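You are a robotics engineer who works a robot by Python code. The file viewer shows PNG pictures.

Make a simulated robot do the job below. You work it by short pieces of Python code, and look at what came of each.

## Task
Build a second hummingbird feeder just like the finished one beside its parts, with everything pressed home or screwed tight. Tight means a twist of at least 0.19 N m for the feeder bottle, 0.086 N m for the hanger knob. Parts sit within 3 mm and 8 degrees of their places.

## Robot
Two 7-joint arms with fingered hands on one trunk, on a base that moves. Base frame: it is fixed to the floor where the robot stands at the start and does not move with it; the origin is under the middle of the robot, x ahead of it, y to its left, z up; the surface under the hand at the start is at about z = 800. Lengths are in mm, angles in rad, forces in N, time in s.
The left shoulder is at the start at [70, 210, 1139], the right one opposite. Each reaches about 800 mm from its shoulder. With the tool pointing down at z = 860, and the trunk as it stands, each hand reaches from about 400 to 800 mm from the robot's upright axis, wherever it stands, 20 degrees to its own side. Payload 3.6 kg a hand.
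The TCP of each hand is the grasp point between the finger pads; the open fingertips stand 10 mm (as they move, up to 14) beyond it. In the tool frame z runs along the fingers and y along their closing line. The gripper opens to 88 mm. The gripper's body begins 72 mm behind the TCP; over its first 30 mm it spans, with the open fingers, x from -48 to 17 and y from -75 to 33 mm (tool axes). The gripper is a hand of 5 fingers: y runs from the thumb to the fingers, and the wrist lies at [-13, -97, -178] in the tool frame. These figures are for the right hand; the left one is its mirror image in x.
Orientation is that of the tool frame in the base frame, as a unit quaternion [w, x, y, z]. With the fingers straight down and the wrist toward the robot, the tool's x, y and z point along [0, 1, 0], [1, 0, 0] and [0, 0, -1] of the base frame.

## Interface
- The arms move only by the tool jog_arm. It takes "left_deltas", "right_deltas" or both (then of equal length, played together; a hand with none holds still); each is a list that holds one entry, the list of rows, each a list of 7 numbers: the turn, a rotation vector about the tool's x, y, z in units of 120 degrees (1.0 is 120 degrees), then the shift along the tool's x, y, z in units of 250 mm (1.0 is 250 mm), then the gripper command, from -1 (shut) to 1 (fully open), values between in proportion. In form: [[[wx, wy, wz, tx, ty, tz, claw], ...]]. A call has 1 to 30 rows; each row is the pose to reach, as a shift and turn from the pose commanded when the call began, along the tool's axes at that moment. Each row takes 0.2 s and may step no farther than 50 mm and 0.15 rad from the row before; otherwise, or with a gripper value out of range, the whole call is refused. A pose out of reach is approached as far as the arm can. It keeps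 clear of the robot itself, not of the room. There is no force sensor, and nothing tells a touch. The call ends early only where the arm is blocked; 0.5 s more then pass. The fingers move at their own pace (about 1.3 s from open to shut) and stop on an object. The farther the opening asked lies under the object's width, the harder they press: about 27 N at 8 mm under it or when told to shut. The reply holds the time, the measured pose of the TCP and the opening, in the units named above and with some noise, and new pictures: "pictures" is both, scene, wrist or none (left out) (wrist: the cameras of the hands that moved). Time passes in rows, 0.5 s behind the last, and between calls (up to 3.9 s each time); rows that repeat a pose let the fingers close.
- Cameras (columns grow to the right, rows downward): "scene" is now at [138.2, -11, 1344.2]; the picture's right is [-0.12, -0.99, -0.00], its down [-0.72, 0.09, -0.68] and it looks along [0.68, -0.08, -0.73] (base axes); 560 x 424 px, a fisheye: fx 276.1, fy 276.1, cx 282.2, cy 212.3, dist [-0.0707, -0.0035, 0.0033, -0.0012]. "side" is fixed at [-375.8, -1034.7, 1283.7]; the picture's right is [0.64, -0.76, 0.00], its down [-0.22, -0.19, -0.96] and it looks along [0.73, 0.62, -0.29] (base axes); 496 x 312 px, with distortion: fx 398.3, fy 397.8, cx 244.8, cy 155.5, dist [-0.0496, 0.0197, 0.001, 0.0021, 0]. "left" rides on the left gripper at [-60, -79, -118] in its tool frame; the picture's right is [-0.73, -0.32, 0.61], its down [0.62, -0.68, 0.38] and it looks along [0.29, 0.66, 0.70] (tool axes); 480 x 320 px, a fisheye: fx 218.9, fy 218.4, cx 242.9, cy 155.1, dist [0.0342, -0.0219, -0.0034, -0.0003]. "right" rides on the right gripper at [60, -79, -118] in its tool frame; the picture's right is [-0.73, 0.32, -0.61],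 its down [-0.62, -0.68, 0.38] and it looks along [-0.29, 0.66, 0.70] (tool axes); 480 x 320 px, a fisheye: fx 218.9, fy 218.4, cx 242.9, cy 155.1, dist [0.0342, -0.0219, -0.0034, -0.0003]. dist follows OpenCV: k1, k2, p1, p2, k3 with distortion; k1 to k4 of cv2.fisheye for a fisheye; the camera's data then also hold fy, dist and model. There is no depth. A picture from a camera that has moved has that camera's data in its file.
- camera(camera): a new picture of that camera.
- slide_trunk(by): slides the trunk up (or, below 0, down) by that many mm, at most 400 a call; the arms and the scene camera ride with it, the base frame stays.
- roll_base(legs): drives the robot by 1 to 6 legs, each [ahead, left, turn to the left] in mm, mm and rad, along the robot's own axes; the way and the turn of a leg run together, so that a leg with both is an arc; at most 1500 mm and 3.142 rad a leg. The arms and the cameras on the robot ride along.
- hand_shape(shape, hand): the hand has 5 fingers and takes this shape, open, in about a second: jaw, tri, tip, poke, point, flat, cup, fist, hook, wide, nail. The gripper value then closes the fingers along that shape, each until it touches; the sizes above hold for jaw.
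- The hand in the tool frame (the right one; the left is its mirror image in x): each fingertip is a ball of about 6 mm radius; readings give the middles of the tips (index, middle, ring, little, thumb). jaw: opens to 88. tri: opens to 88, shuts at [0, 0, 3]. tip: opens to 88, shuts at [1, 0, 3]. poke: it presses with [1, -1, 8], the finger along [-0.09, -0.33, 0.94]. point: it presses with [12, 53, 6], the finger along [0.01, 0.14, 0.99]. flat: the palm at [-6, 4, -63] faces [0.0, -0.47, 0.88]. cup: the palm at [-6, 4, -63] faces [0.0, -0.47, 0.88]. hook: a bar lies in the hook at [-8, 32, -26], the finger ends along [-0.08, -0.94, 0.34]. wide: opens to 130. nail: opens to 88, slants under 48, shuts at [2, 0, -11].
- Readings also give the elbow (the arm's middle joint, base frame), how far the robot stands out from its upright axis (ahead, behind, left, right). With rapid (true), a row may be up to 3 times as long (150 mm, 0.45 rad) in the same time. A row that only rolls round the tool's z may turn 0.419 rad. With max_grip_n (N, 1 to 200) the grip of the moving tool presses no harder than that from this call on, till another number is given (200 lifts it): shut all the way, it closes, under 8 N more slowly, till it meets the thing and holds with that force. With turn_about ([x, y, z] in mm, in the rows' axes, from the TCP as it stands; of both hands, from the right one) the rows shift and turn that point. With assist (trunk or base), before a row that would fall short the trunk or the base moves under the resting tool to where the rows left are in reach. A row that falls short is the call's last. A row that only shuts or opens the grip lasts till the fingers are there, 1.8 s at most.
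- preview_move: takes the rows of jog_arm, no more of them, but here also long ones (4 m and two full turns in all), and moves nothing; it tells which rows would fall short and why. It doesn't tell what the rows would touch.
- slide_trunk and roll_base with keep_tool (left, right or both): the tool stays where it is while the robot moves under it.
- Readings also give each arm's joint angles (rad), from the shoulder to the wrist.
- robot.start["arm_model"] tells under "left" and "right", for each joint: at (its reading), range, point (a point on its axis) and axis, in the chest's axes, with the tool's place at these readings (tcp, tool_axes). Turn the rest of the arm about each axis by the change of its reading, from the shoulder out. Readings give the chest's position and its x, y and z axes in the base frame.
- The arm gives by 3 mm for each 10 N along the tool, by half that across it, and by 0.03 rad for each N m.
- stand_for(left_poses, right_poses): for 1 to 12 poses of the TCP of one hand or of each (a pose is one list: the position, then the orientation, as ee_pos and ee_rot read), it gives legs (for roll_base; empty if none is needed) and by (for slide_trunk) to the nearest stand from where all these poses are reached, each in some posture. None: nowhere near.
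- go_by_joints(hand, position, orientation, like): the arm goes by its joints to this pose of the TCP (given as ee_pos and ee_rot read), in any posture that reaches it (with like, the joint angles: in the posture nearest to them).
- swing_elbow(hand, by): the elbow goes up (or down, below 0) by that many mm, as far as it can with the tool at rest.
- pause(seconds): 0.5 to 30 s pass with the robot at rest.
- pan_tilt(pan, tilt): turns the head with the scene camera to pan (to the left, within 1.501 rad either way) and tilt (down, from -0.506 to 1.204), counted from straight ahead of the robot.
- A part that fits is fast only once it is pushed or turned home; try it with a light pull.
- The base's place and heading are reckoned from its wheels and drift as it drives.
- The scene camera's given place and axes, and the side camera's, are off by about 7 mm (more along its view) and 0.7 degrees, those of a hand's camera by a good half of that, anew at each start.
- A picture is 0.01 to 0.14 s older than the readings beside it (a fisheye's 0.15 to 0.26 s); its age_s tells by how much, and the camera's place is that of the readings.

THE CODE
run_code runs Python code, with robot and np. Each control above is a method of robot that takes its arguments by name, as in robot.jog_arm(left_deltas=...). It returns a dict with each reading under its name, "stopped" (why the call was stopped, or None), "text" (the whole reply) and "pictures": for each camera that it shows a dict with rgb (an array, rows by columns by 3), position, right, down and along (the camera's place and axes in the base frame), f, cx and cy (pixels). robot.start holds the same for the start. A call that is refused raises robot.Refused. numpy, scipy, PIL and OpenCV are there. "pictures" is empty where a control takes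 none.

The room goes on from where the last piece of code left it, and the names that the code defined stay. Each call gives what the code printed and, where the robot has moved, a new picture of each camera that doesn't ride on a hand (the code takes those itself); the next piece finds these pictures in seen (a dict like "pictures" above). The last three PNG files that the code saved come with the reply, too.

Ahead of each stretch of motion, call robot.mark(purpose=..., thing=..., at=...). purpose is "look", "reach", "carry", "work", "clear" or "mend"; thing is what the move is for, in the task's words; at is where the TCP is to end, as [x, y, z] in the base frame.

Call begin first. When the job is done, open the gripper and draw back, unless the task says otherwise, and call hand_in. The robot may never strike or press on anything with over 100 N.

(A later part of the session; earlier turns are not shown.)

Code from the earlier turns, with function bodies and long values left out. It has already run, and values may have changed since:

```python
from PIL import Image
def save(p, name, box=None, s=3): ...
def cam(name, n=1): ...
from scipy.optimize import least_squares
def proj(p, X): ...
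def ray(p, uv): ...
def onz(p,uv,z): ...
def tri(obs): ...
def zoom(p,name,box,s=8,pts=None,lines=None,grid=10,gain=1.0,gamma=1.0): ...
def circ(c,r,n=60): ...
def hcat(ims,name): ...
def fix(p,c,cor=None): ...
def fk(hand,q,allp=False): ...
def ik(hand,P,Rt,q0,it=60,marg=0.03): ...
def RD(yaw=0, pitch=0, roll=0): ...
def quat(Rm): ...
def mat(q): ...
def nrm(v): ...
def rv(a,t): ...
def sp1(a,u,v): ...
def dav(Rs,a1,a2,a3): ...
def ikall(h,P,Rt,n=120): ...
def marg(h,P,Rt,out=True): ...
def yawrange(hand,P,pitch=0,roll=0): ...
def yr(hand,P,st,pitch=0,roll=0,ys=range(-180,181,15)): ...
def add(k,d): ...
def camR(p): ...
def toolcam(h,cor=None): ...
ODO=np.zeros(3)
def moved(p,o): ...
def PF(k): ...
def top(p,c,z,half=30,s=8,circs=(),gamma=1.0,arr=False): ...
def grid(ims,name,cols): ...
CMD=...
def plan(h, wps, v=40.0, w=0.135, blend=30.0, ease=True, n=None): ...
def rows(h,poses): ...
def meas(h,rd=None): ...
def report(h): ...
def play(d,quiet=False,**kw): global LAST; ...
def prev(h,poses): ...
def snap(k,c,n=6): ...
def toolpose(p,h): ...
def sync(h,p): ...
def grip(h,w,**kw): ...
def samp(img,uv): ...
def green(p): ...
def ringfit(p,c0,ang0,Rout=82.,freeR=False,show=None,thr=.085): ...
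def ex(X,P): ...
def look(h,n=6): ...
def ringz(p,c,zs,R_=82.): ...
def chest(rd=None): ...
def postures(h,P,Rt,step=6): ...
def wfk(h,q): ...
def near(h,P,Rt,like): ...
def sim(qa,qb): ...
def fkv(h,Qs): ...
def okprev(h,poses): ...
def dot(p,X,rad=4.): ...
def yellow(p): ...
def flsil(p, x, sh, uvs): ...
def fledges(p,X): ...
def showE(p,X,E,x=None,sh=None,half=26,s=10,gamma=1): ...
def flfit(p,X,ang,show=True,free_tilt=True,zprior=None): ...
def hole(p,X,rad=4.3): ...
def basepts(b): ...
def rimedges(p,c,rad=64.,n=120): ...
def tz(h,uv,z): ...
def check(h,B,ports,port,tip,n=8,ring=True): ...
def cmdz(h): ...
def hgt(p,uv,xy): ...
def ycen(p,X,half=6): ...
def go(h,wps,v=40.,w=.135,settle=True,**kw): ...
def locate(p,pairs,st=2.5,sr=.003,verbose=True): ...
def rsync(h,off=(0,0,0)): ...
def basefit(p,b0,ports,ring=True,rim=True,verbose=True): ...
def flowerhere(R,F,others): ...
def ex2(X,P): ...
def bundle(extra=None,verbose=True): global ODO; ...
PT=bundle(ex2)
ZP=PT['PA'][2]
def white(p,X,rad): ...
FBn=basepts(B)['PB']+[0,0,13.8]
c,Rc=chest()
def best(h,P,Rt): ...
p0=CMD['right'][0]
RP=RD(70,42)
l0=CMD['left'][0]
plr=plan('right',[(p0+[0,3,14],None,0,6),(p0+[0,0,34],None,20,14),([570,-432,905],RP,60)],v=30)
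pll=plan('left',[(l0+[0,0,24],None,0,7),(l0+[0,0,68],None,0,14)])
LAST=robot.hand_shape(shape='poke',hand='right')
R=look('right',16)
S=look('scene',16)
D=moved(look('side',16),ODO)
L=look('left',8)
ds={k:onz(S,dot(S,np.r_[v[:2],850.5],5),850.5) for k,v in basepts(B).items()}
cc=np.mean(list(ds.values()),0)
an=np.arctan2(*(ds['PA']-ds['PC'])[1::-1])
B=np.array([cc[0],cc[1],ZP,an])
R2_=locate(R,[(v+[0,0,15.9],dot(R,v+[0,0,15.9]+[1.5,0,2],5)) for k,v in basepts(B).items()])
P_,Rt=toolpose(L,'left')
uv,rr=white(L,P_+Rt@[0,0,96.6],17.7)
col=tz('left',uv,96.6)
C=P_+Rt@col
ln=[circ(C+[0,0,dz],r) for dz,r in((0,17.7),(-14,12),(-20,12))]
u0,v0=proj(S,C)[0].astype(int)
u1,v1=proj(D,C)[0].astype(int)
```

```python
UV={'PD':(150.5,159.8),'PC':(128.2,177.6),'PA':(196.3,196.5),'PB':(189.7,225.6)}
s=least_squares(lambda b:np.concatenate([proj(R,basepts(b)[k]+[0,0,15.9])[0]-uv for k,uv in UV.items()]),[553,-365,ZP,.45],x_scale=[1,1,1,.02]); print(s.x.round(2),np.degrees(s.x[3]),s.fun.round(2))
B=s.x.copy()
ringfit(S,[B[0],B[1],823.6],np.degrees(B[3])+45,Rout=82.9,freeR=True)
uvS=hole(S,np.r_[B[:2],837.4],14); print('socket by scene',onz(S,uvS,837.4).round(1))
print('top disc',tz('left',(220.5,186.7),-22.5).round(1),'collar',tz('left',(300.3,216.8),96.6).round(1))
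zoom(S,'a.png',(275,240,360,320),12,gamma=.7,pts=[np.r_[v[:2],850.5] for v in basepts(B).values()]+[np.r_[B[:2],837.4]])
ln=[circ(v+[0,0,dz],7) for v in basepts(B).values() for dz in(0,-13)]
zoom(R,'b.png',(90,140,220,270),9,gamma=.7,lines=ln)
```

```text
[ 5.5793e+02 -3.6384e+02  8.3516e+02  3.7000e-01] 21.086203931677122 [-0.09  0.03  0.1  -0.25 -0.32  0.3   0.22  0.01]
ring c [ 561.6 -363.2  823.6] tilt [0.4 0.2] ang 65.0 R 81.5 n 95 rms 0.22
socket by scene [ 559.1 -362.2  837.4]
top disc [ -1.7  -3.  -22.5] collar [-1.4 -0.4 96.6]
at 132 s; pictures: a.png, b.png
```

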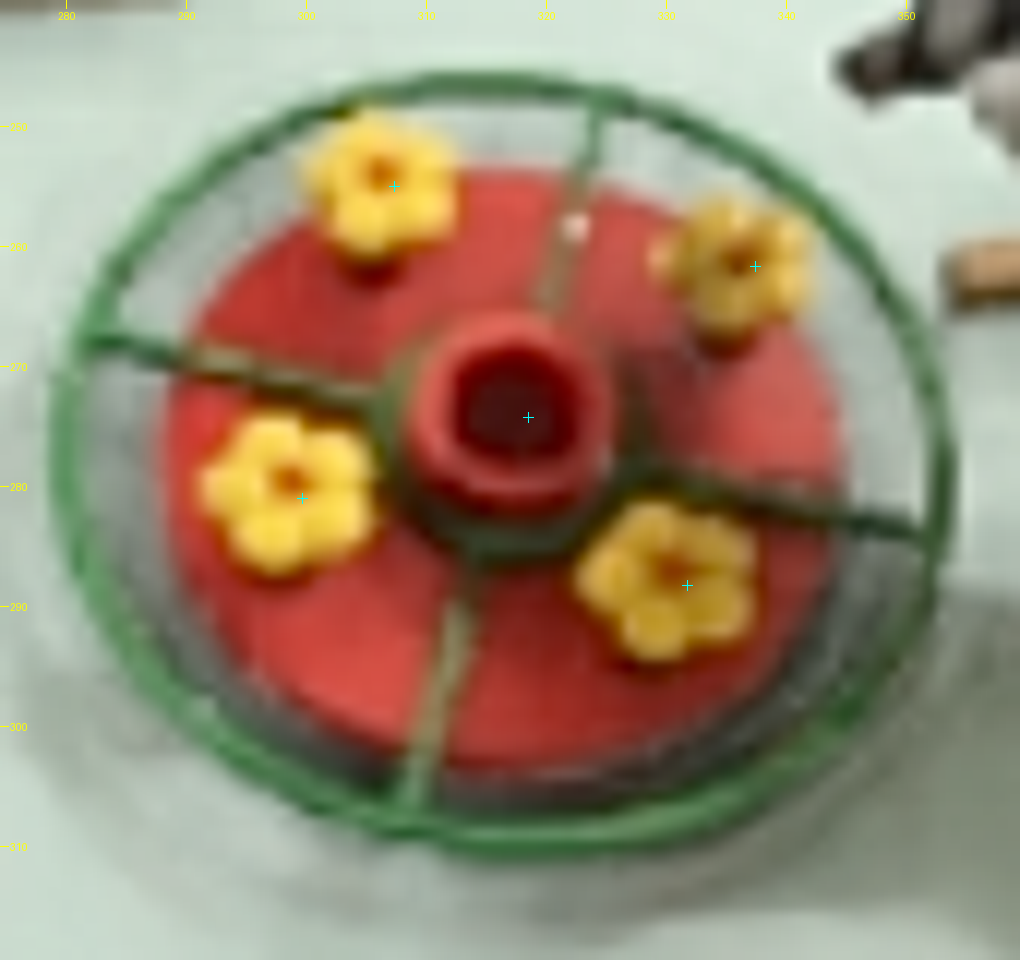

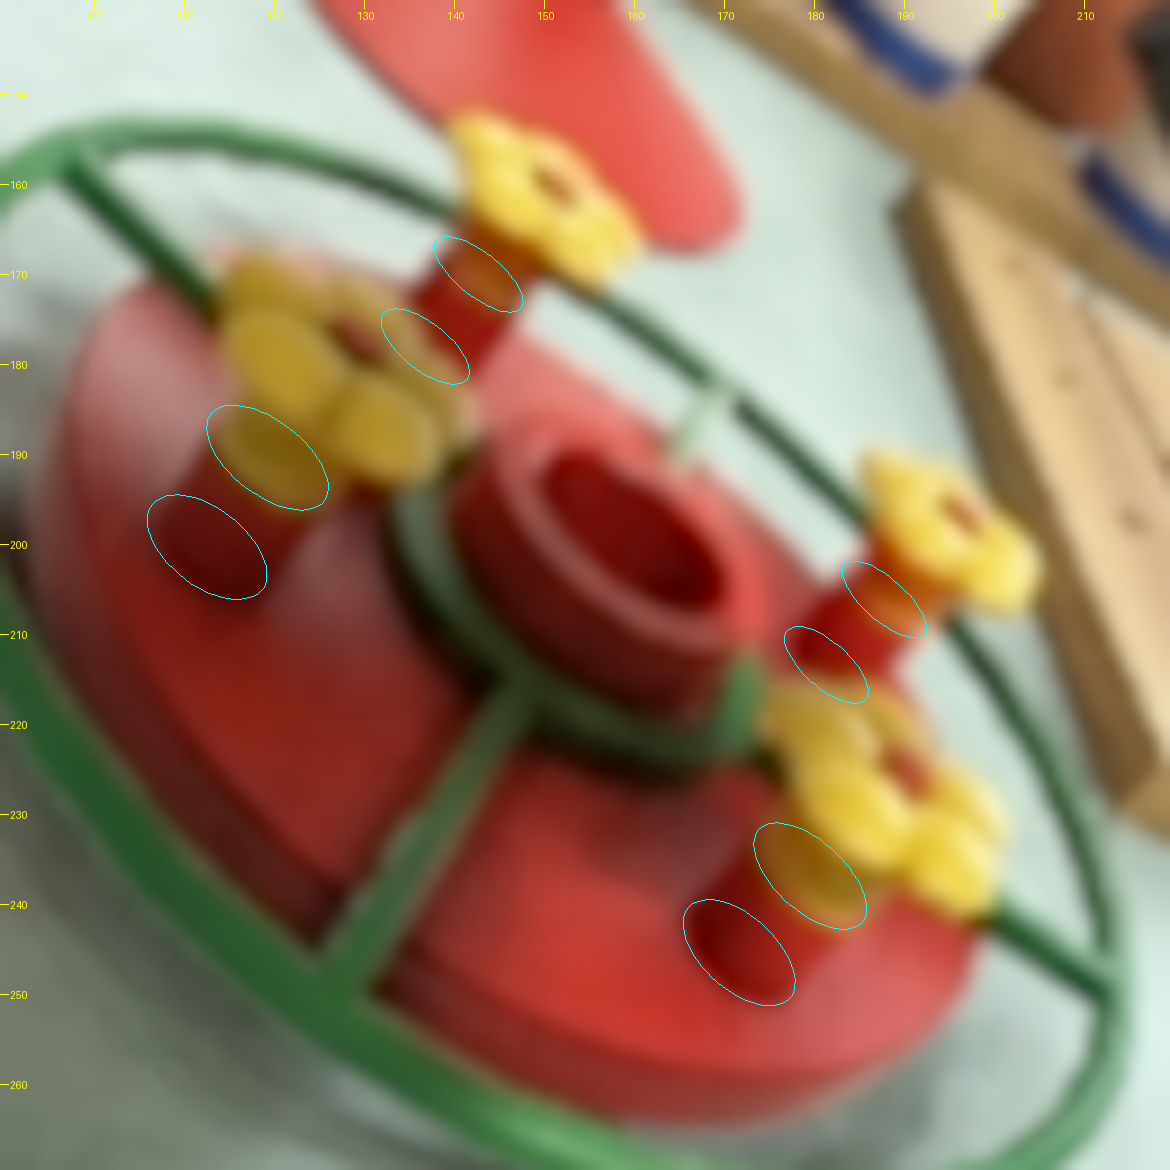

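```python
ps=look('scene',4); pl_=look('left',4); pr=look('right',4)
Image.fromarray(ps['rgb']).resize((1120,848),Image.BICUBIC).save('s.png')
Image.fromarray(pl_['rgb']).resize((960,640),Image.BICUBIC).save('l.png')
Image.fromarray(pr['rgb']).resize((960,640),Image.BICUBIC).save('r.png')
print(B, {k:np.round(v,1) for k,v in PT.items()})
print(LAST['text'])
```

```text
[ 5.57934181e+02 -3.63839326e+02  8.35160956e+02  3.68023685e-01] {'F1': array([ 724.2, -118.1,  834. ]), 'F2': array([ 720.9, -176. ,  833.9]), 'F3': array([ 717.6, -233.9,  833.9]), 'F4': array([ 714.4, -291.8,  834. ]), 'roof': array([ 576.3, -143.6,  837.6]), 'neck': array([ 837.2, -154.3,  823.5]), 'stud': array([ 837.3, -154.6,  968.6]), 'btop': array([ 839.6, -154.3,  942.6]), 'sock': array([ 558.7, -340.8,  837.4]), 'PA': array([ 605.8, -331.6,  834.6]), 'PB': array([ 567.9, -387.9,  834.6]), 'PC': array([ 511.6, -350. ,  834.6]), 'PD': array([ 549.5, -293.7,  834.5]), 'hub': array([ 557.5, -613.5,  819.3]), 'loop': array([612.8, 466.6, 829.8]), 'sp1': array([ 503.3, -552.8,  818.4]), 'sp2': array([ 497.7, -667.7,  819. ]), 'sp3': array([ 613.1, -674. ,  817.2]), 'sp4': array([ 618.1, -558.1,  818.6]), 'blue': array([ 515.2, -740.8,  828. ]), 'nut1': array([601.4,  13.1, 829.1]), 'mF1': array([ 790.2, -563.1,  850.2]), 'mF2': array([ 844.7, -605. ,  850.2]), 'mF3': array([ 801.1, -658.5,  850.3]), 'mF4': array([ 748.4, -616.5,  850.3]), 'mneck': array([ 796.1, -610.7,  839.6]), 'ms1': array([ 733.2, -563.2,  823.5]), 'ms2': array([ 743.5, -674. ,  826. ]), 'ms4': array([ 843. , -545.8,  825. ]), 'mloop': array([ 796.6, -611.9, 1006.9])}
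clock: 132.0
left_ee_pos: [836.2, -154.1, 988.5]
left_ee_rot: [0.0, 0.828, 0.56, 0.001]
left_grip_width: 44.6
left_shape: tri
left_fingertips: [[-6.6, 30.1, 3.7], [7.1, 29.3, 2.8], [20.7, -3.9, -54.5], [31.1, -5.0, -59.2], [0.4, -30.6, 2.4]]
left_joint angles: [1.677, 0.358, -1.674, 1.07, 1.449, -0.953, 0.401]
left_elbow: [506.3, 61.6, 1169.9]
right_ee_pos: [569.0, -433.2, 903.9]
right_ee_rot: [0.061, 0.165, 0.918, 0.355]
right_grip_width: 0.0
right_shape: poke
right_fingertips: [[0.6, 3.3, 2.7], [-7.9, -1.8, -36.6], [-21.7, -5.1, -42.8], [-32.1, -6.8, -46.5], [9.7, 2.0, -30.8]]
right_joint angles: [1.543, 1.389, -2.107, 1.934, 0.175, 0.66, 0.949]
right_elbow: [290.9, -736.1, 1122.9]
trunk travel left (down, up): [-675.0, 265.0]
robot x, y, heading: [142.6, -229.0, 0.001]
stands out: [753.0, 267.0, 359.0, 576.0]
chest position: [144.8, -230.5, 1139.1]
chest axes: [[1.0, 0.0009, -0.003], [-0.0009, 1.0, 0.0011], [0.003, -0.0011, 1.0]]
head pan, tilt: [-0.124, 0.817]
at 132 s; pictures: s.png, l.png, r.png
```

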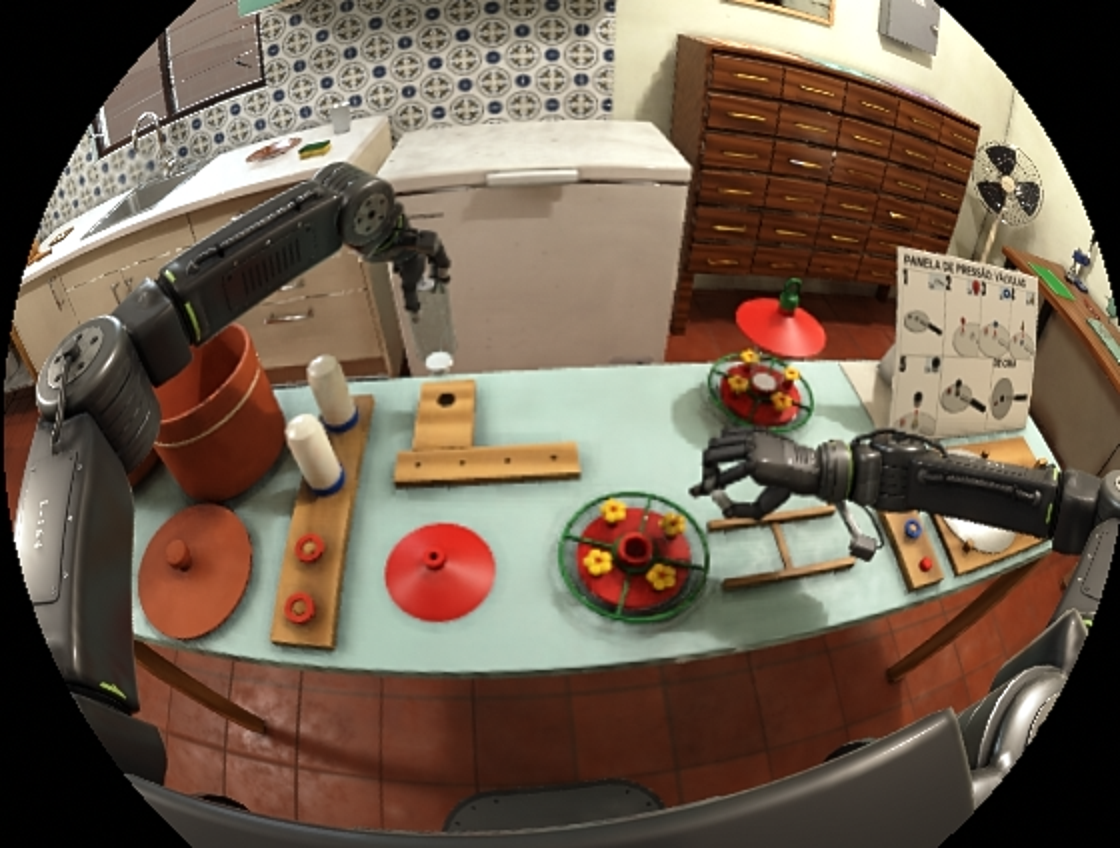

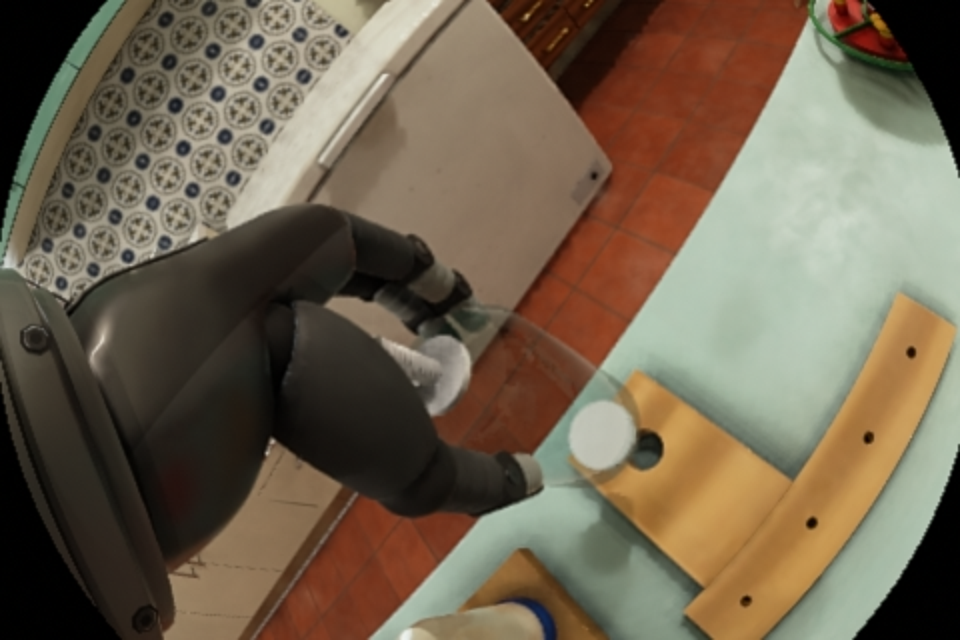

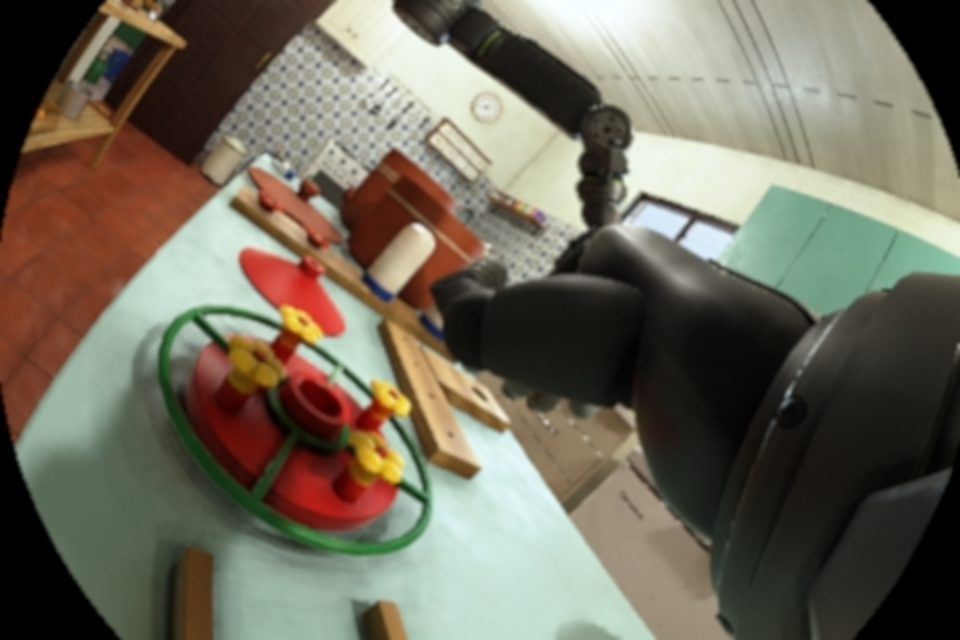

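```python
SOCK=np.array([559.,-363.,837.4])
def wpL(z,yaw,op=0,v=40.,off=(0,0)):
    Rm=RD(yaw); p=np.r_[SOCK[:2]+off,z]-Rm@np.array([-1.4,-0.2,0])
    return (p,Rm,op,v)
for y0 in (0,-8,-15):
    w=[(np.array([585,-343,984.]),RD(y0),0),wpL(975,y0),wpL(940,y0)]+[wpL(940,y) for y in range(-30,-171,-15)]
    poses=[(a[0],a[1],0) for a in w]
    t=robot.preview_move(left_deltas=[rows('left',poses)])
    print(y0,t['text'][:700]); print()
import inspect
print([ (j['range']) for j in robot.start['arm_model']['left']['joints']] if 'joints' in robot.start['arm_model']['left'] else robot.start['arm_model']['left'])
```

```text
0 every row is in reach
left fingertips at the last pose, as now bent (base frame): [[527.0, -365.0, 937.0], [532.0, -378.0, 937.0], [567.0, -383.0, 995.0], [571.0, -393.0, 999.0], [588.0, -356.0, 938.0]]

-8 every row is in reach
left fingertips at the last pose, as now bent (base frame): [[527.0, -365.0, 937.0], [532.0, -378.0, 937.0], [567.0, -383.0, 995.0], [571.0, -393.0, 999.0], [588.0, -356.0, 938.0]]

-15 every row is in reach
left fingertips at the last pose, as now bent (base frame): [[527.0, -365.0, 937.0], [532.0, -378.0, 937.0], [567.0, -383.0, 995.0], [571.0, -393.0, 999.0], [588.0, -356.0, 938.0]]

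{'at': [1.89333, 0.78627, -1.60692, 1.95006, 1.25629, -1.41249, 1.19363], 'range': [[-1.15192, 2.96706], [-0.40143, 2.56563], [-2.56563, 2.56563], [0.03491, 2.51327], [-2.86234, 2.86234], [-1.41372, 1.41372], [-3.00197, 3.00197]], 'point': [[67.2, 142.8, 0.3], [67.2, 210.8, 0.2], [128.8, 275.9, 21.0], [292.4, 407.3, 74.9], [353.8, 333.3, 91.9], [430.1, 151.6, 110.7], [463.4, 151.6, 66.9]], 'axis': [[0.0, -1.0, 0.0004], [-0.3194, 0.0004, 0.9476], [-0.6695, -0.7078, -0.2254], [0.2949, 0.0252, -0.9552], [-0.3854, 0.9179, -0.0948], [-0.7402, -0.3689, -0.5621], [-0.6048, 0.0, 0.7964]], 'slides': [False, False, False, False, False, False, False], 'tcp': [527.7, 139.0, -66.7], 'tool_axes': [[-0.0005, 1.0, -0.0004], [1.0, 0.0005, 0.0038], [0.0038, -0.0004, -1.0]]}
at 132 s; pictures: scene, side
```

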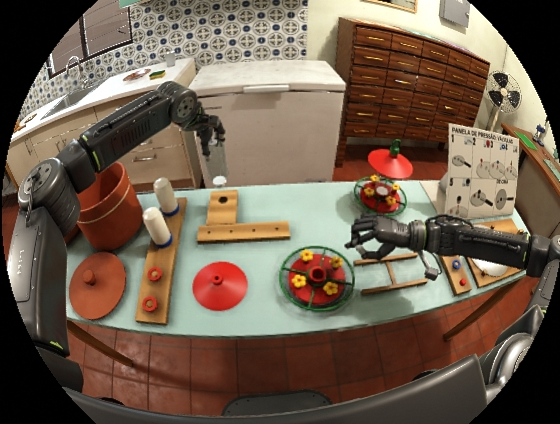

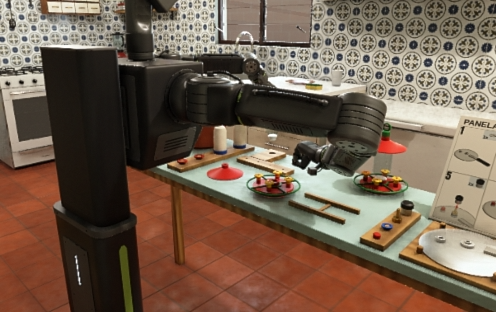

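```python
c,Rc=chest()
q=np.array(LAST['left_joint angles'])
for y in range(15,-196,-15):
    P_,Rt,_,_=wpL(940,y)
    Q,mg,E=ikall('left',Rc.T@(P_-c),Rc.T@Rt,180)
    if len(Q)==0: print(y,'none'); continue
    d=np.linalg.norm(Q-q,axis=1); ok=d<1.0
    if ok.any():
        i=np.where(ok)[0][np.argmax(mg[ok]-0.1*d[ok])]
    else: i=d.argmin()
    q=Q[i]; print(y,Q[i].round(2),'m %.2f'%mg[i],'elbow',(Rc@E[i]+c).round(),'best overall %.2f'%mg.max())
```

```text
15 [ 2.01 -0.23 -1.97  1.72  1.39 -1.39  2.22] m 0.02 elbow [ 481. -116. 1253.] best overall 0.13
0 [ 2.07 -0.18 -2.02  1.81  1.31 -1.2   2.07] m 0.21 elbow [ 478. -100. 1271.] best overall 0.21
-15 [ 2.03 -0.08 -2.01  1.88  1.18 -1.09  1.88] m 0.32 elbow [ 489.  -71. 1263.] best overall 0.32
-30 [ 1.95  0.02 -1.97  1.92  1.09 -0.99  1.61] m 0.42 elbow [ 501.  -39. 1243.] best overall 0.42
-45 [ 1.87  0.12 -1.91  1.91  1.1  -0.88  1.27] m 0.52 elbow [ 509.  -11. 1221.] best overall 0.52
-60 [ 1.75  0.19 -1.82  1.87  1.2  -0.82  0.84] m 0.59 elbow [ 514.   12. 1188.] best overall 0.59
-75 [ 1.69  0.22 -1.76  1.8   1.43 -0.77  0.36] m 0.62 elbow [ 516.   20. 1169.] best overall 0.62
-90 [ 1.65  0.22 -1.72  1.7   1.7  -0.79 -0.13] m 0.62 elbow [ 517.   18. 1158.] best overall 0.62
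-105 [ 1.68  0.17 -1.77  1.58  2.03 -0.83 -0.61] m 0.57 elbow [ 518.    4. 1167.] best overall 0.57
-120 [ 1.75  0.09 -1.87  1.44  2.36 -0.91 -1.06] m 0.49 elbow [ 516.  -21. 1185.] best overall 0.49
-135 [ 1.76 -0.01 -1.92  1.29  2.52 -1.09 -1.39] m 0.32 elbow [ 515.  -48. 1188.] best overall 0.36
-150 [ 1.8  -0.12 -2.02  1.14  2.68 -1.27 -1.7 ] m 0.15 elbow [ 508.  -83. 1196.] best overall 0.19
-165 none
-180 none
-195 none
at 132 s; pictures: none, as the robot has not moved
```

```python
FB=np.array([575.5,-408.5,850.5])
RP=RD(70,42); BALL=np.array([0.6,3.3,2.7])
def wpR(h,v=30.,Rm=None,F=None):
    Rm=RP if Rm is None else Rm; F=FB if F is None else F
    return (F+[0,0,6+h]-Rm@BALL,Rm,88,v)
wl=[(np.array([575,-350,984.]),RD(-11),0,42),wpL(972,-10,v=18),wpL(962,-10,v=10)]
plL=plan('left',wl)
a,b=plL[-2],plL[-1]; plL=plL[:-1]+[(b[0]+.08*(a[0]-b[0]),b[1],b[2]),b]
plR=plan('right',[wpR(22,8),wpR(7,5)],n=len(plL)-1); plR.append(plR[-1])
print(len(plL),[p[0].round() for p in plL]); print([p[0].round() for p in plR])
assert okprev('left',plL) and okprev('right',plR)
robot.mark(purpose='carry',thing='feeder bottle',at=[float(x) for x in plL[-1][0]])
play({'left':plL,'right':plR})
pl_=look('left',6); pr=look('right',6); ps=look('scene',4)
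Image.fromarray(pl_['rgb']).resize((960,640),Image.BICUBIC).save('l.png')
Image.fromarray(pr['rgb']).resize((960,640),Image.BICUBIC).save('r.png')
```

```text
13 [array([ 822., -165.,  989.]), array([ 791., -188.,  988.]), array([ 760., -211.,  987.]), array([ 729., -234.,  987.]), array([ 699., -257.,  986.]), array([ 668., -280.,  986.]), array([ 637., -303.,  985.]), array([ 606., -326.,  985.]), array([ 578., -348.,  983.]), array([ 564., -358.,  976.]), array([ 559., -362.,  967.]), array([ 559., -362.,  962.]), array([ 559., -362.,  962.])]
[array([ 570., -430.,  903.]), array([ 571., -427.,  899.]), array([ 572., -424.,  895.]), array([ 573., -421.,  890.]), array([ 573., -418.,  886.]), array([ 574., -415.,  882.]), array([ 575., -413.,  878.]), array([ 575., -413.,  875.]), array([ 575., -413.,  871.]), array([ 575., -413.,  868.]), array([ 575., -413.,  865.]), array([ 575., -413.,  863.]), array([ 575., -413.,  863.])]
left t 134.9 pos [ 557.  -359.9  963. ] err [-2.4  1.8  1. ] roterr [ 0.006  0.002 -0.005] w 44.3 q [1.913, -0.03, -1.831, 1.878, 1.168, -1.333, 1.834] stopped None
right t 134.9 pos [ 572.5 -413.2  860.9] err [-2.1 -0.5 -2.4] roterr [ 0.005  0.003 -0.003] w 0.0 q [1.388, 1.278, -2.065, 1.869, 0.319, 0.637, 0.752] stopped None
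at 135 s; pictures: scene, side, l.png, r.png
```

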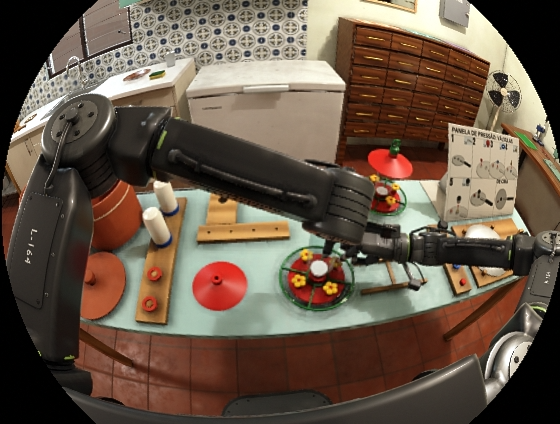

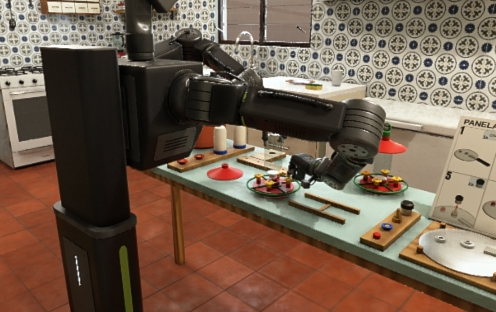

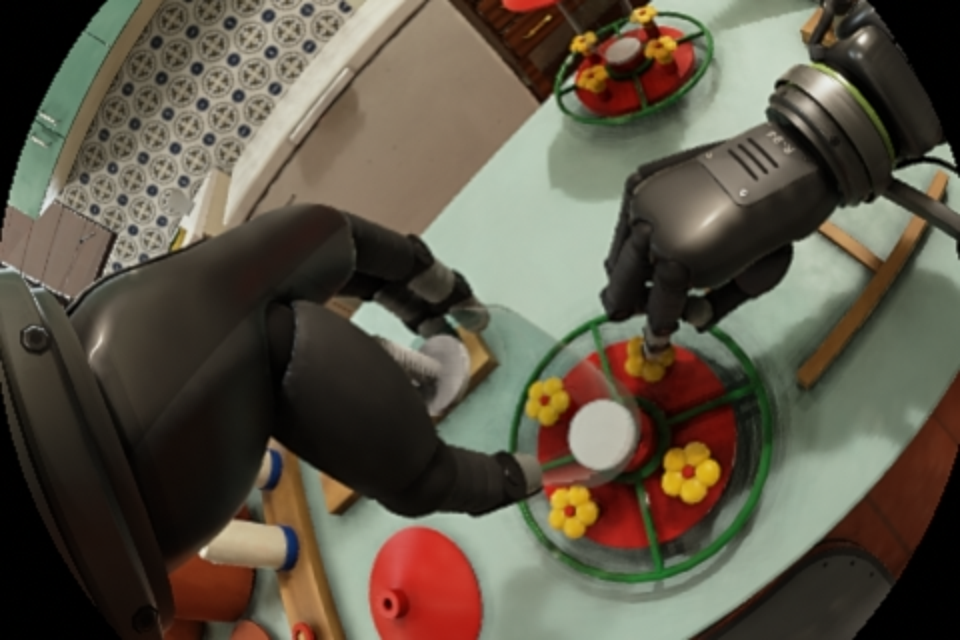

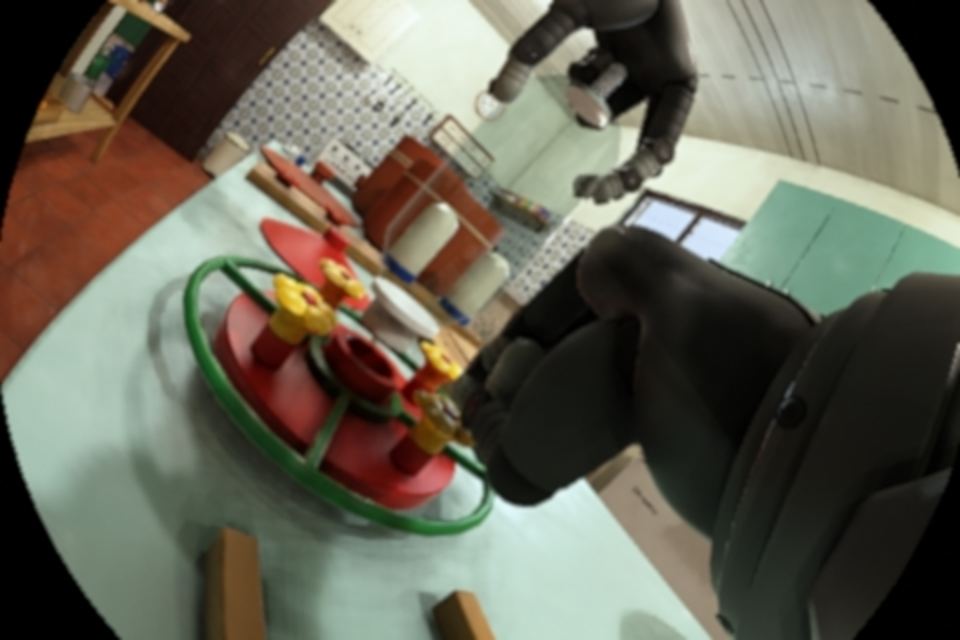

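```python
PL,RL=toolpose(pl_,'left'); PR,RR=toolpose(pr,'right'); print(PL,PR)
BL,obs=basefit(pl_,[558,-363,834.6,np.radians(21)],{'PA':'f','PC':'f','PD':'f'})
col=PL+RL@np.array([-1.4,-0.4,96.6]); tip=PL+RL@np.array([-1.35,0,115.5]); print('collar',col,'tip',tip)
ball=PR+RR@BALL; print('ball',ball)
zoom(pl_,'l.png',(245,145,395,295),6,pts=np.array([BL[:3],col,tip,ball]+[v+[0,0,16.3] for v in basepts(BL).values()]))
zoom(pr,'r.png',(120,110,250,240),7,gamma=.7,lines=[circ(np.r_[B[:2],837.4],12.5),circ(col,15),circ(tip,12)],pts=np.array([ball]))
zoom(ps,'s.png',(275,235,365,325),10,lines=[circ(np.r_[B[:2],837.4],12.5),circ(col,15)])
```

```text
[ 556.49645296 -361.74423095  963.06983951] [ 574.68847638 -413.05046431  864.11794431]
ring c [ 560.4 -362.9  820.7] tilt [-0.1 -0.1] ang 65.3 R 82.9 n 90 rms 0.26
base [ 559.6 -362.8  832.4] ang 21.0 sd [0.26 0.17 0.45] rim n 52 cost 14.1 res [ 0.3  0.  -0.1 -0.3  0.  -0.2]
collar [ 555.66567741 -362.4761783   866.46521196] tip [ 556.03129352 -362.38550316  847.56466692]
ball [ 575.59135981 -408.84638247  864.34266049]
at 135 s; pictures: l.png, r.png, s.png
```

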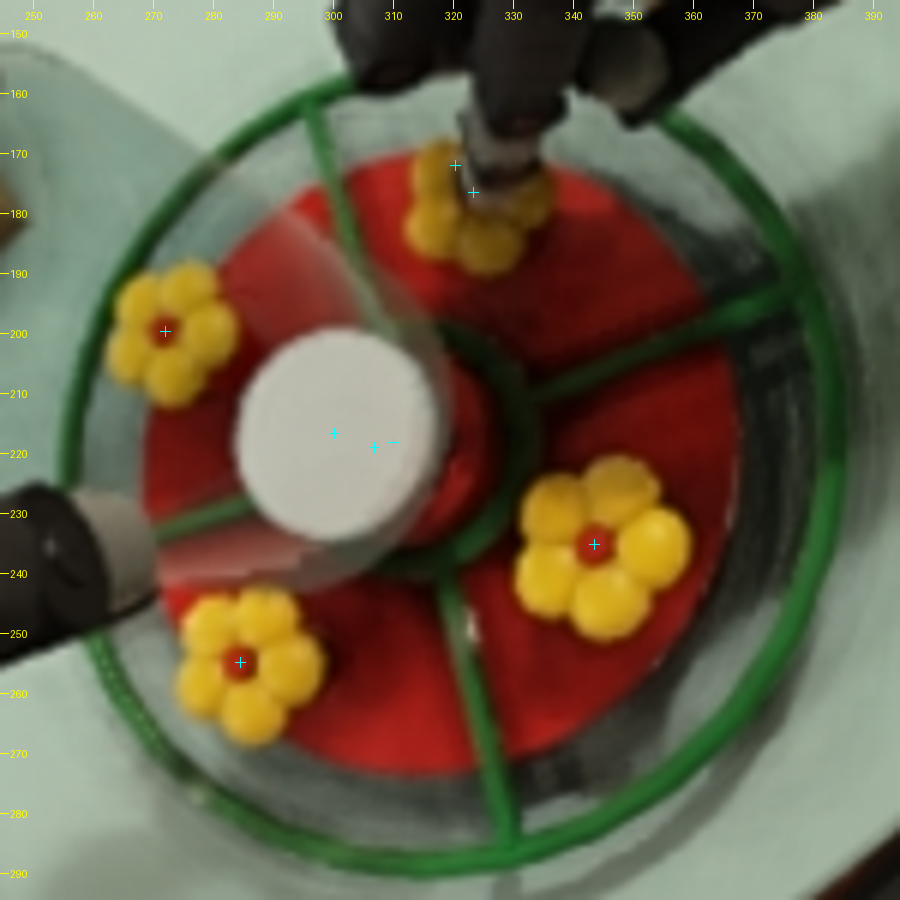

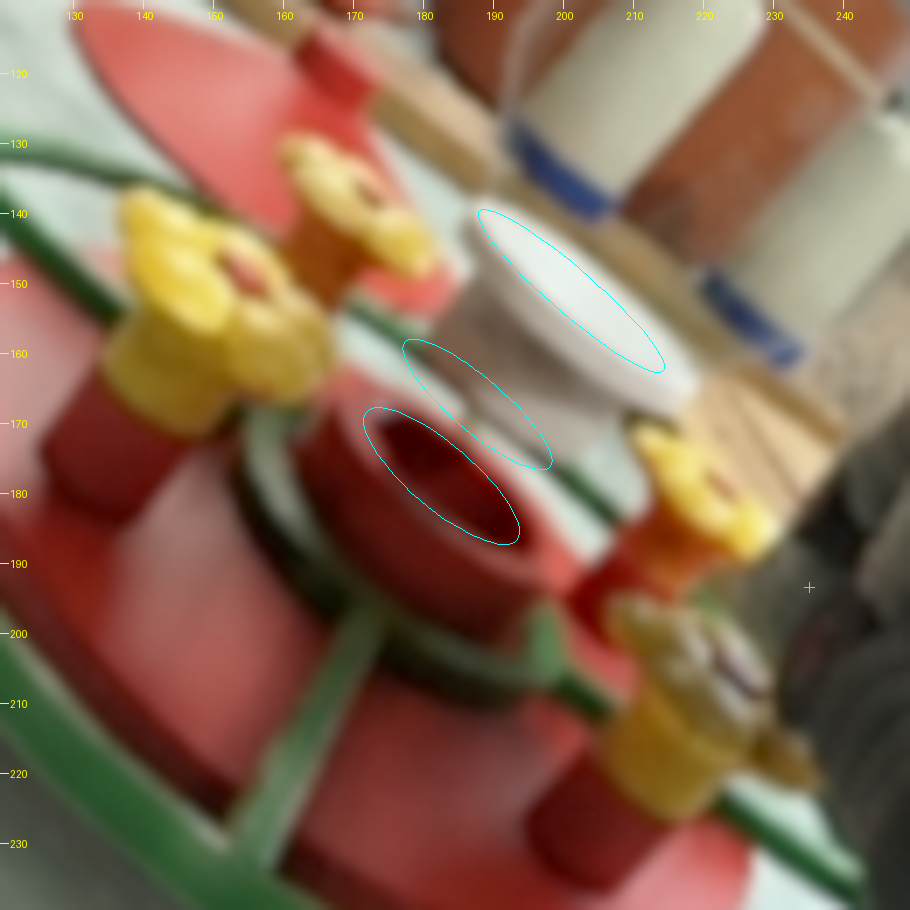

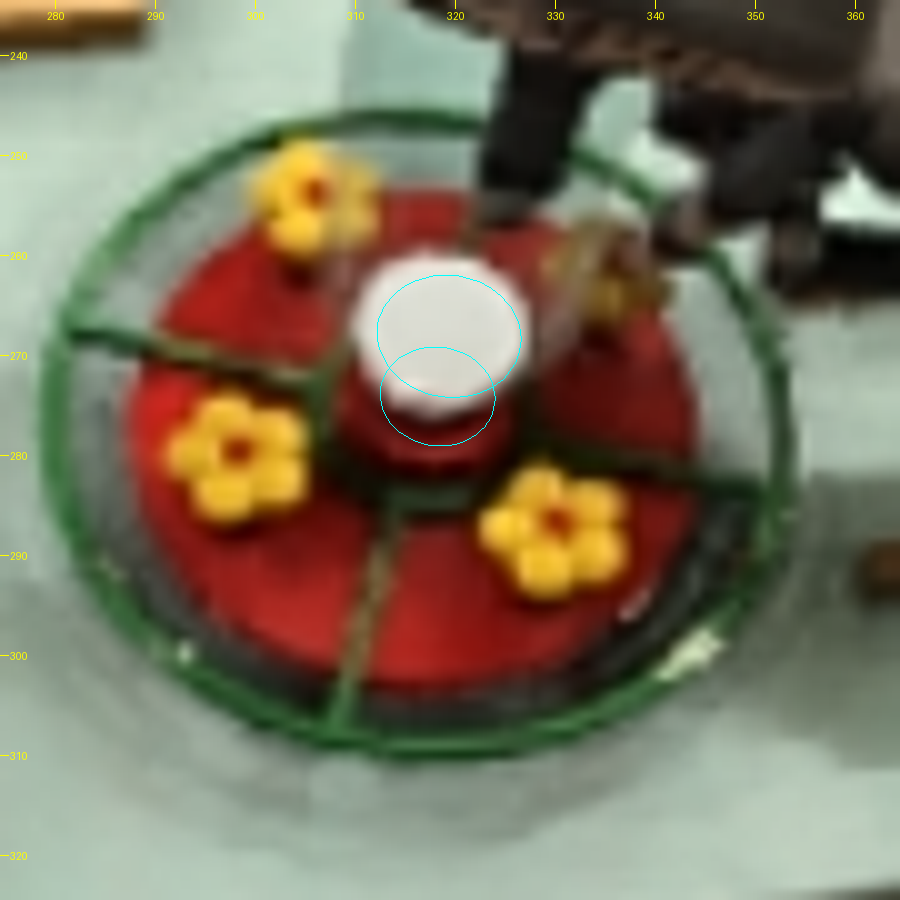

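```python
def flowers(b): return {k:v+[0,0,16.3] for k,v in basepts(b).items()}
B0=np.array([559,-363,834.6,np.radians(21)])
def rel(p,uvs,b=B0):
    # shift of the camera (and no turn) so that the flower dots fit
    F=flowers(b)
    def f(d):
        q=dict(p); q['position']=p['position']+d
        return np.concatenate([(proj(q,F[k])[0]-uv) for k,uv in uvs.items()]+[d*.05])
    s=least_squares(f,np.zeros(3)); q=dict(p); q['position']=p['position']+s.x
    print('shift',s.x.round(2),'res',s.fun[:-3].round(2)); return q
qL=rel(pl_,obs)
qR=rel(pr,{'PC':(153.5,148.3),'PD':(171.8,136.6),'PA':(222.5,178.2),'PB':(223.8,205.3)})
qS=rel(ps,{'PA':(306,253.6),'PD':(298.2,279.5),'PC':(330.2,286.6)})
wl_=white(pl_,col,17); print(wl_)
X=tri([(qL,(300.5,216.7)),(qR,(203.4,151.8))]); print(X)
print(tri([(qL,(300.5,216.7)),(qR,(203.4,151.8)),(qS,(318.6,266.8))]))
zoom(qR,'r.png',(160,130,230,200),14,gamma=.8,lines=[circ(np.r_[B0[:2],837.4],12.5),circ(np.r_[B0[:2],837.4],18)])
zoom(qR,'r2.png',(160,130,230,200),14,gamma=1.2)
```

```text
shift [-0.21 -0.06  1.24] res [ 0.07  0.05  0.02 -0.1  -0.1   0.07]
shift [-1.07 -0.81 -0.24] res [-0.   -0.26  0.03  0.2  -0.72  0.27  0.5  -0.07]
shift [-2.41 -1.15  0.16] res [-0.06 -0.    0.03 -0.09  0.04  0.11]
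(array([300.60054555, 216.82524595]), np.float64(17.299355802352803))
(array([ 556.4, -362.7,  866.4]), [0.6, 0.6])
(array([ 556.5, -362.6,  866.4]), [0.6, 0.5, 0.1])
at 135 s; pictures: r.png, r2.png
```

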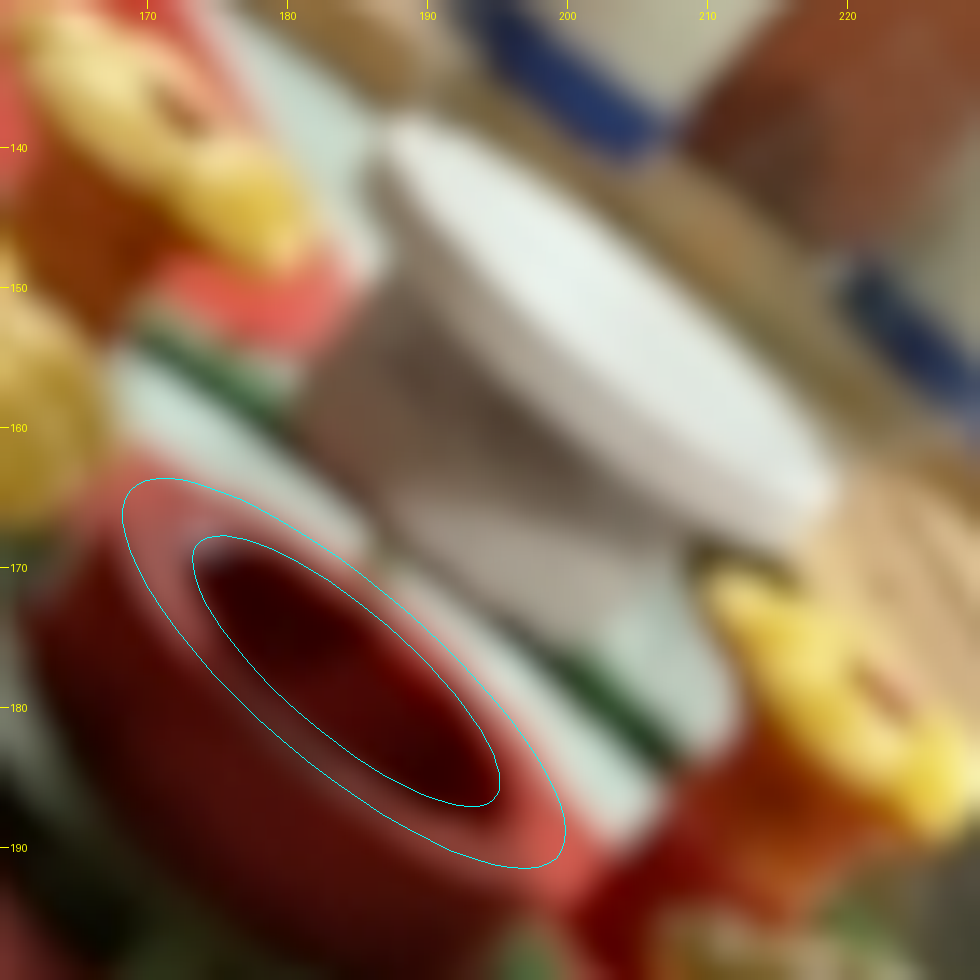

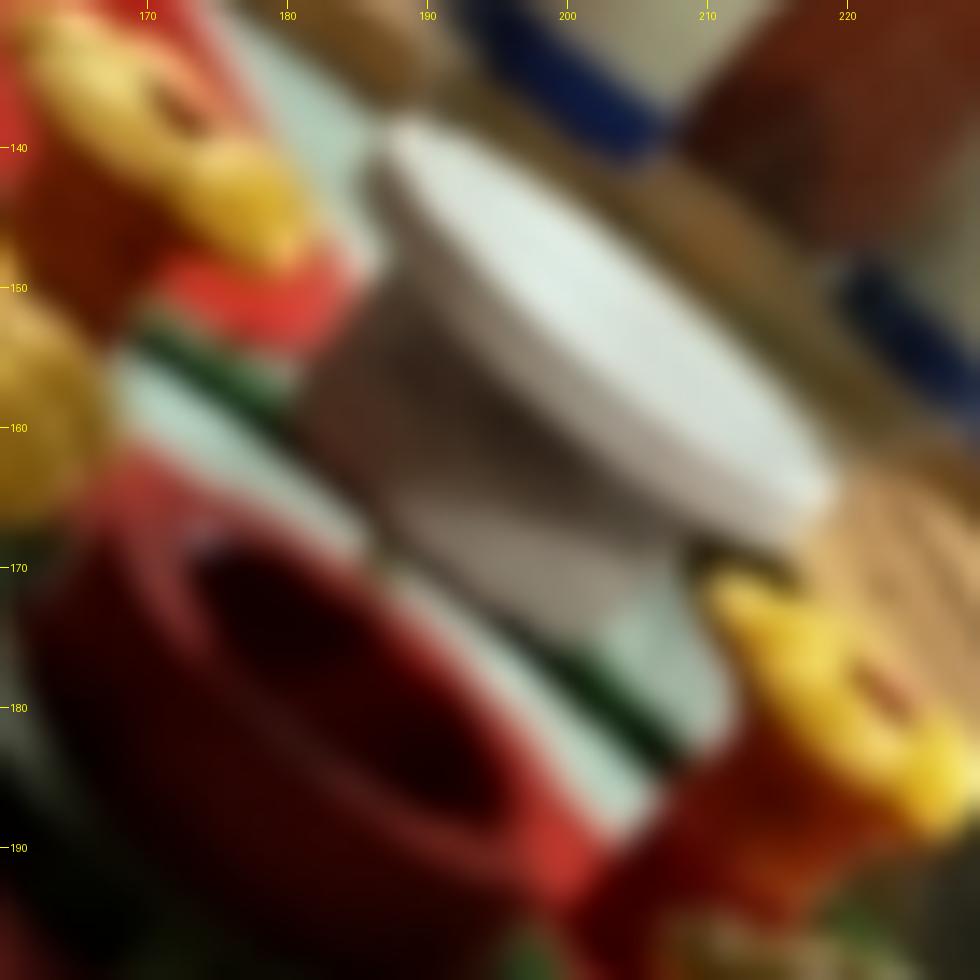

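```python
C=np.array([556.5,-362.6,866.4])
a=zoom(qR,None,(160,130,230,200),12,gamma=.9,lines=[circ(C,17.5),circ(C-[0,0,4],17.5),circ(C-[0,0,16],11.5),circ(np.r_[B0[:2],837.4],13),circ(np.r_[B0[:2],837.4],19)])
a.save('r.png')
topd=PL+RL@np.array([-1.7,-3,-22.5]); print(topd)
zoom(qR,'r2.png',(265,15,335,85),12,gamma=.8,lines=[circ(topd,14),circ(topd-[0,0,3],14)],pts=np.array([topd+[0,0,26]]))
a=zoom(qL,None,(300,140,360,200),8,gamma=.7,pts=np.array([flowers(B0)['PB']]))
b=zoom(qS,None,(315,235,365,285),10,gamma=.6,pts=np.array([flowers(B0)['PB']]))
c_=zoom(qR,None,(200,160,270,230),7,gamma=.5,pts=np.array([flowers(B0)['PB'],ball+[-1.07,-.81,-.24]]))
hcat([a,b,c_]).save('f.png') if hcat.__code__.co_argcount==1 else hcat([a,b,c_],'f.png')
```

```text
[ 553.28628734 -363.01865002  985.568966  ]
at 135 s; pictures: r.png, r2.png, f.png
```

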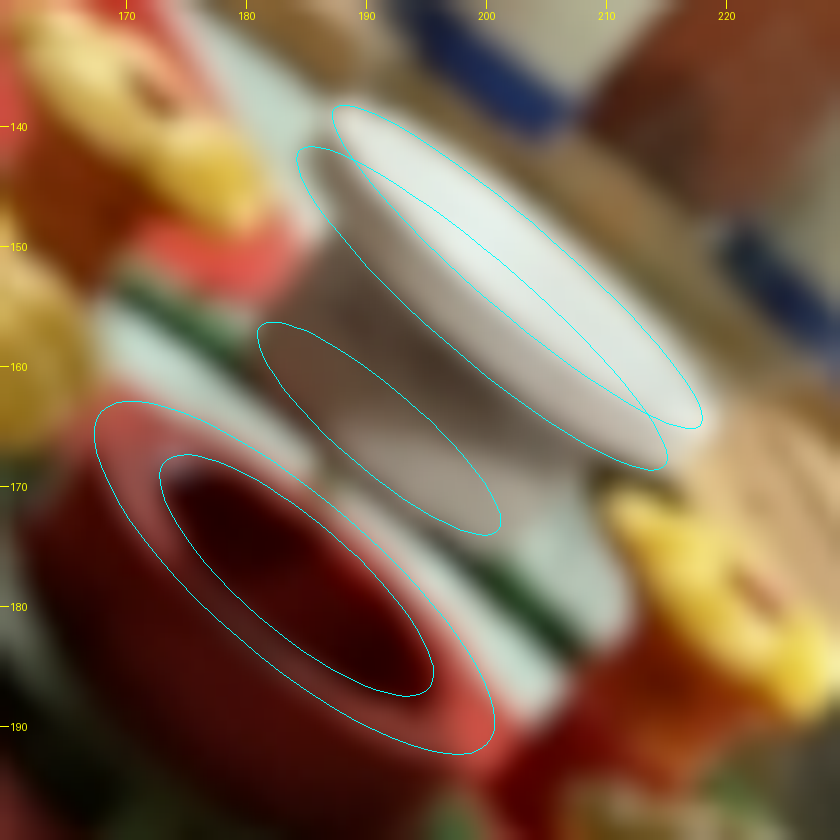

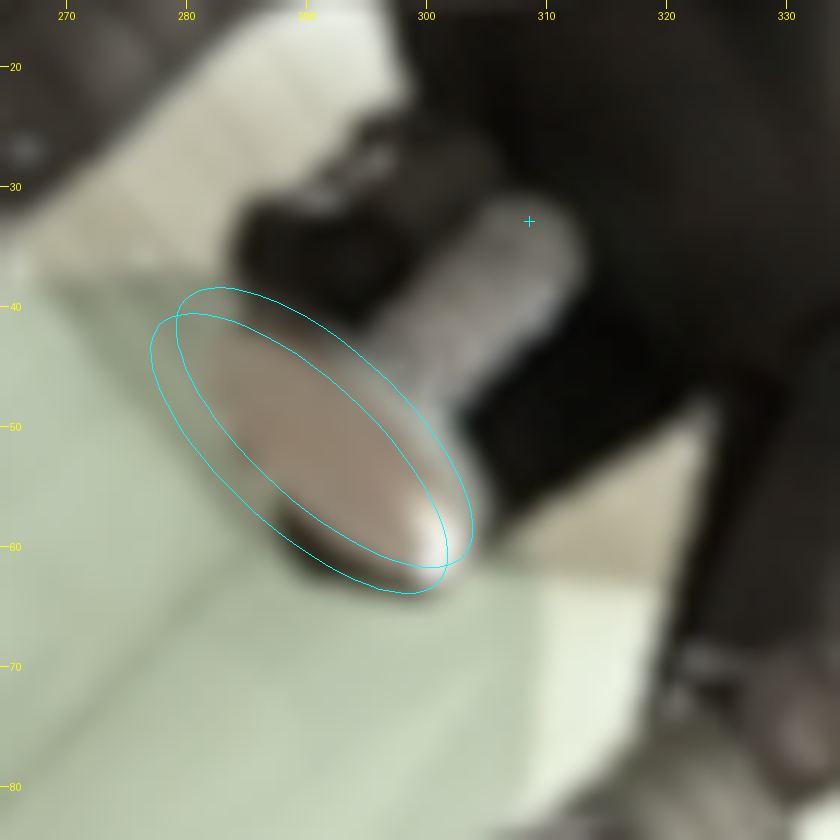

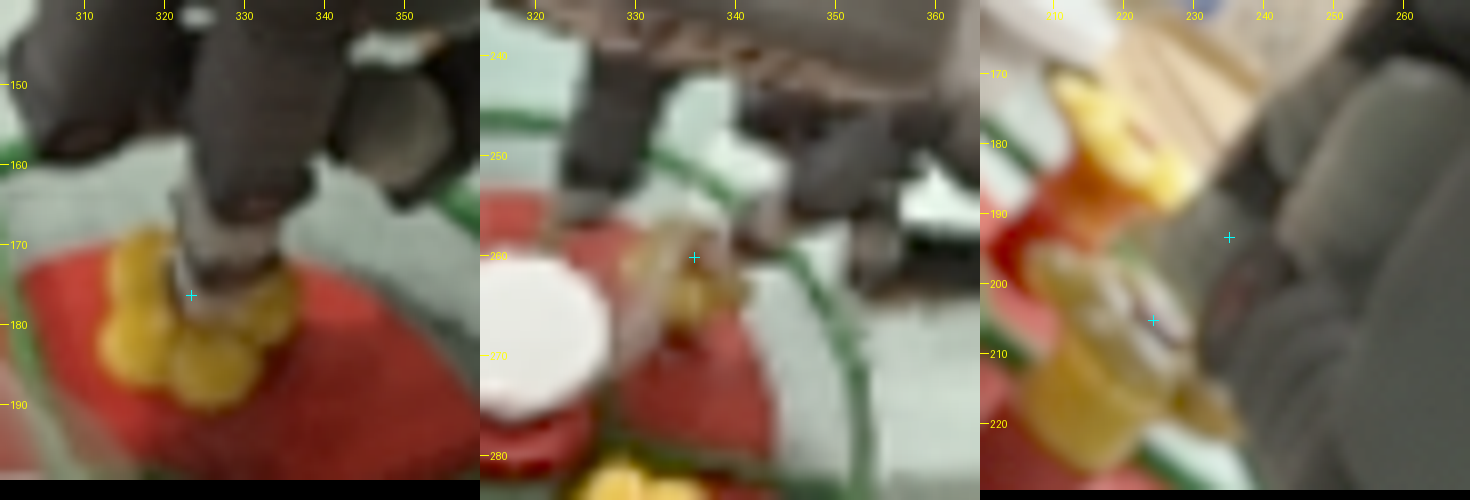

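```python
print(tri([(qL,(327.5,172.0)),(qS,(342.5,256.5))]), flowers(B0)['PB'])
print(tri([(qL,(327.5,172.0)),(qS,(342.5,256.5)),(qR,(231,196))]))
print(LAST['right_fingertips'], LAST['right_ee_pos'])
tp=PR+RR@np.array(LAST['right_fingertips']).T.T[0]; print(tp)
print(cmdz('right'),cmdz('left'))
zoom(qL,'l.png',(290,110,400,200),9,gamma=.6,pts=np.array([PR+RR@np.array(t) for t in LAST['right_fingertips']]))
zoom(qS,'s.png',(310,220,380,280),12,gamma=.6,pts=np.array([PR+RR@np.array(t) for t in LAST['right_fingertips']]))
zoom(qR,'r.png',(200,100,330,260),6,gamma=.45,pts=np.array([PR+RR@np.array(t)+[-1.07,-.81,-.24] for t in LAST['right_fingertips']]))
```

```text
(array([ 560.7, -412.8,  885.8]), [0.9, 0.9]) [ 576.23749837 -407.90521851  850.9       ]
(array([ 570.4, -416. ,  864.9]), [2.2, 4.9, 3.2])
[[2.2, 1.2, 3.4], [-8.7, -2.6, -40.2], [-20.3, -5.8, -46.1], [-31.4, -7.5, -52.2], [5.0, -3.1, -34.9]] [572.5, -413.2, 860.9]
[ 573.71642951 -409.31098532  862.41165542]
[ 1. -1.  1.] [ 1.2 -1.2 -0.8]
at 135 s; pictures: scene, side, l.png, s.png, r.png
```

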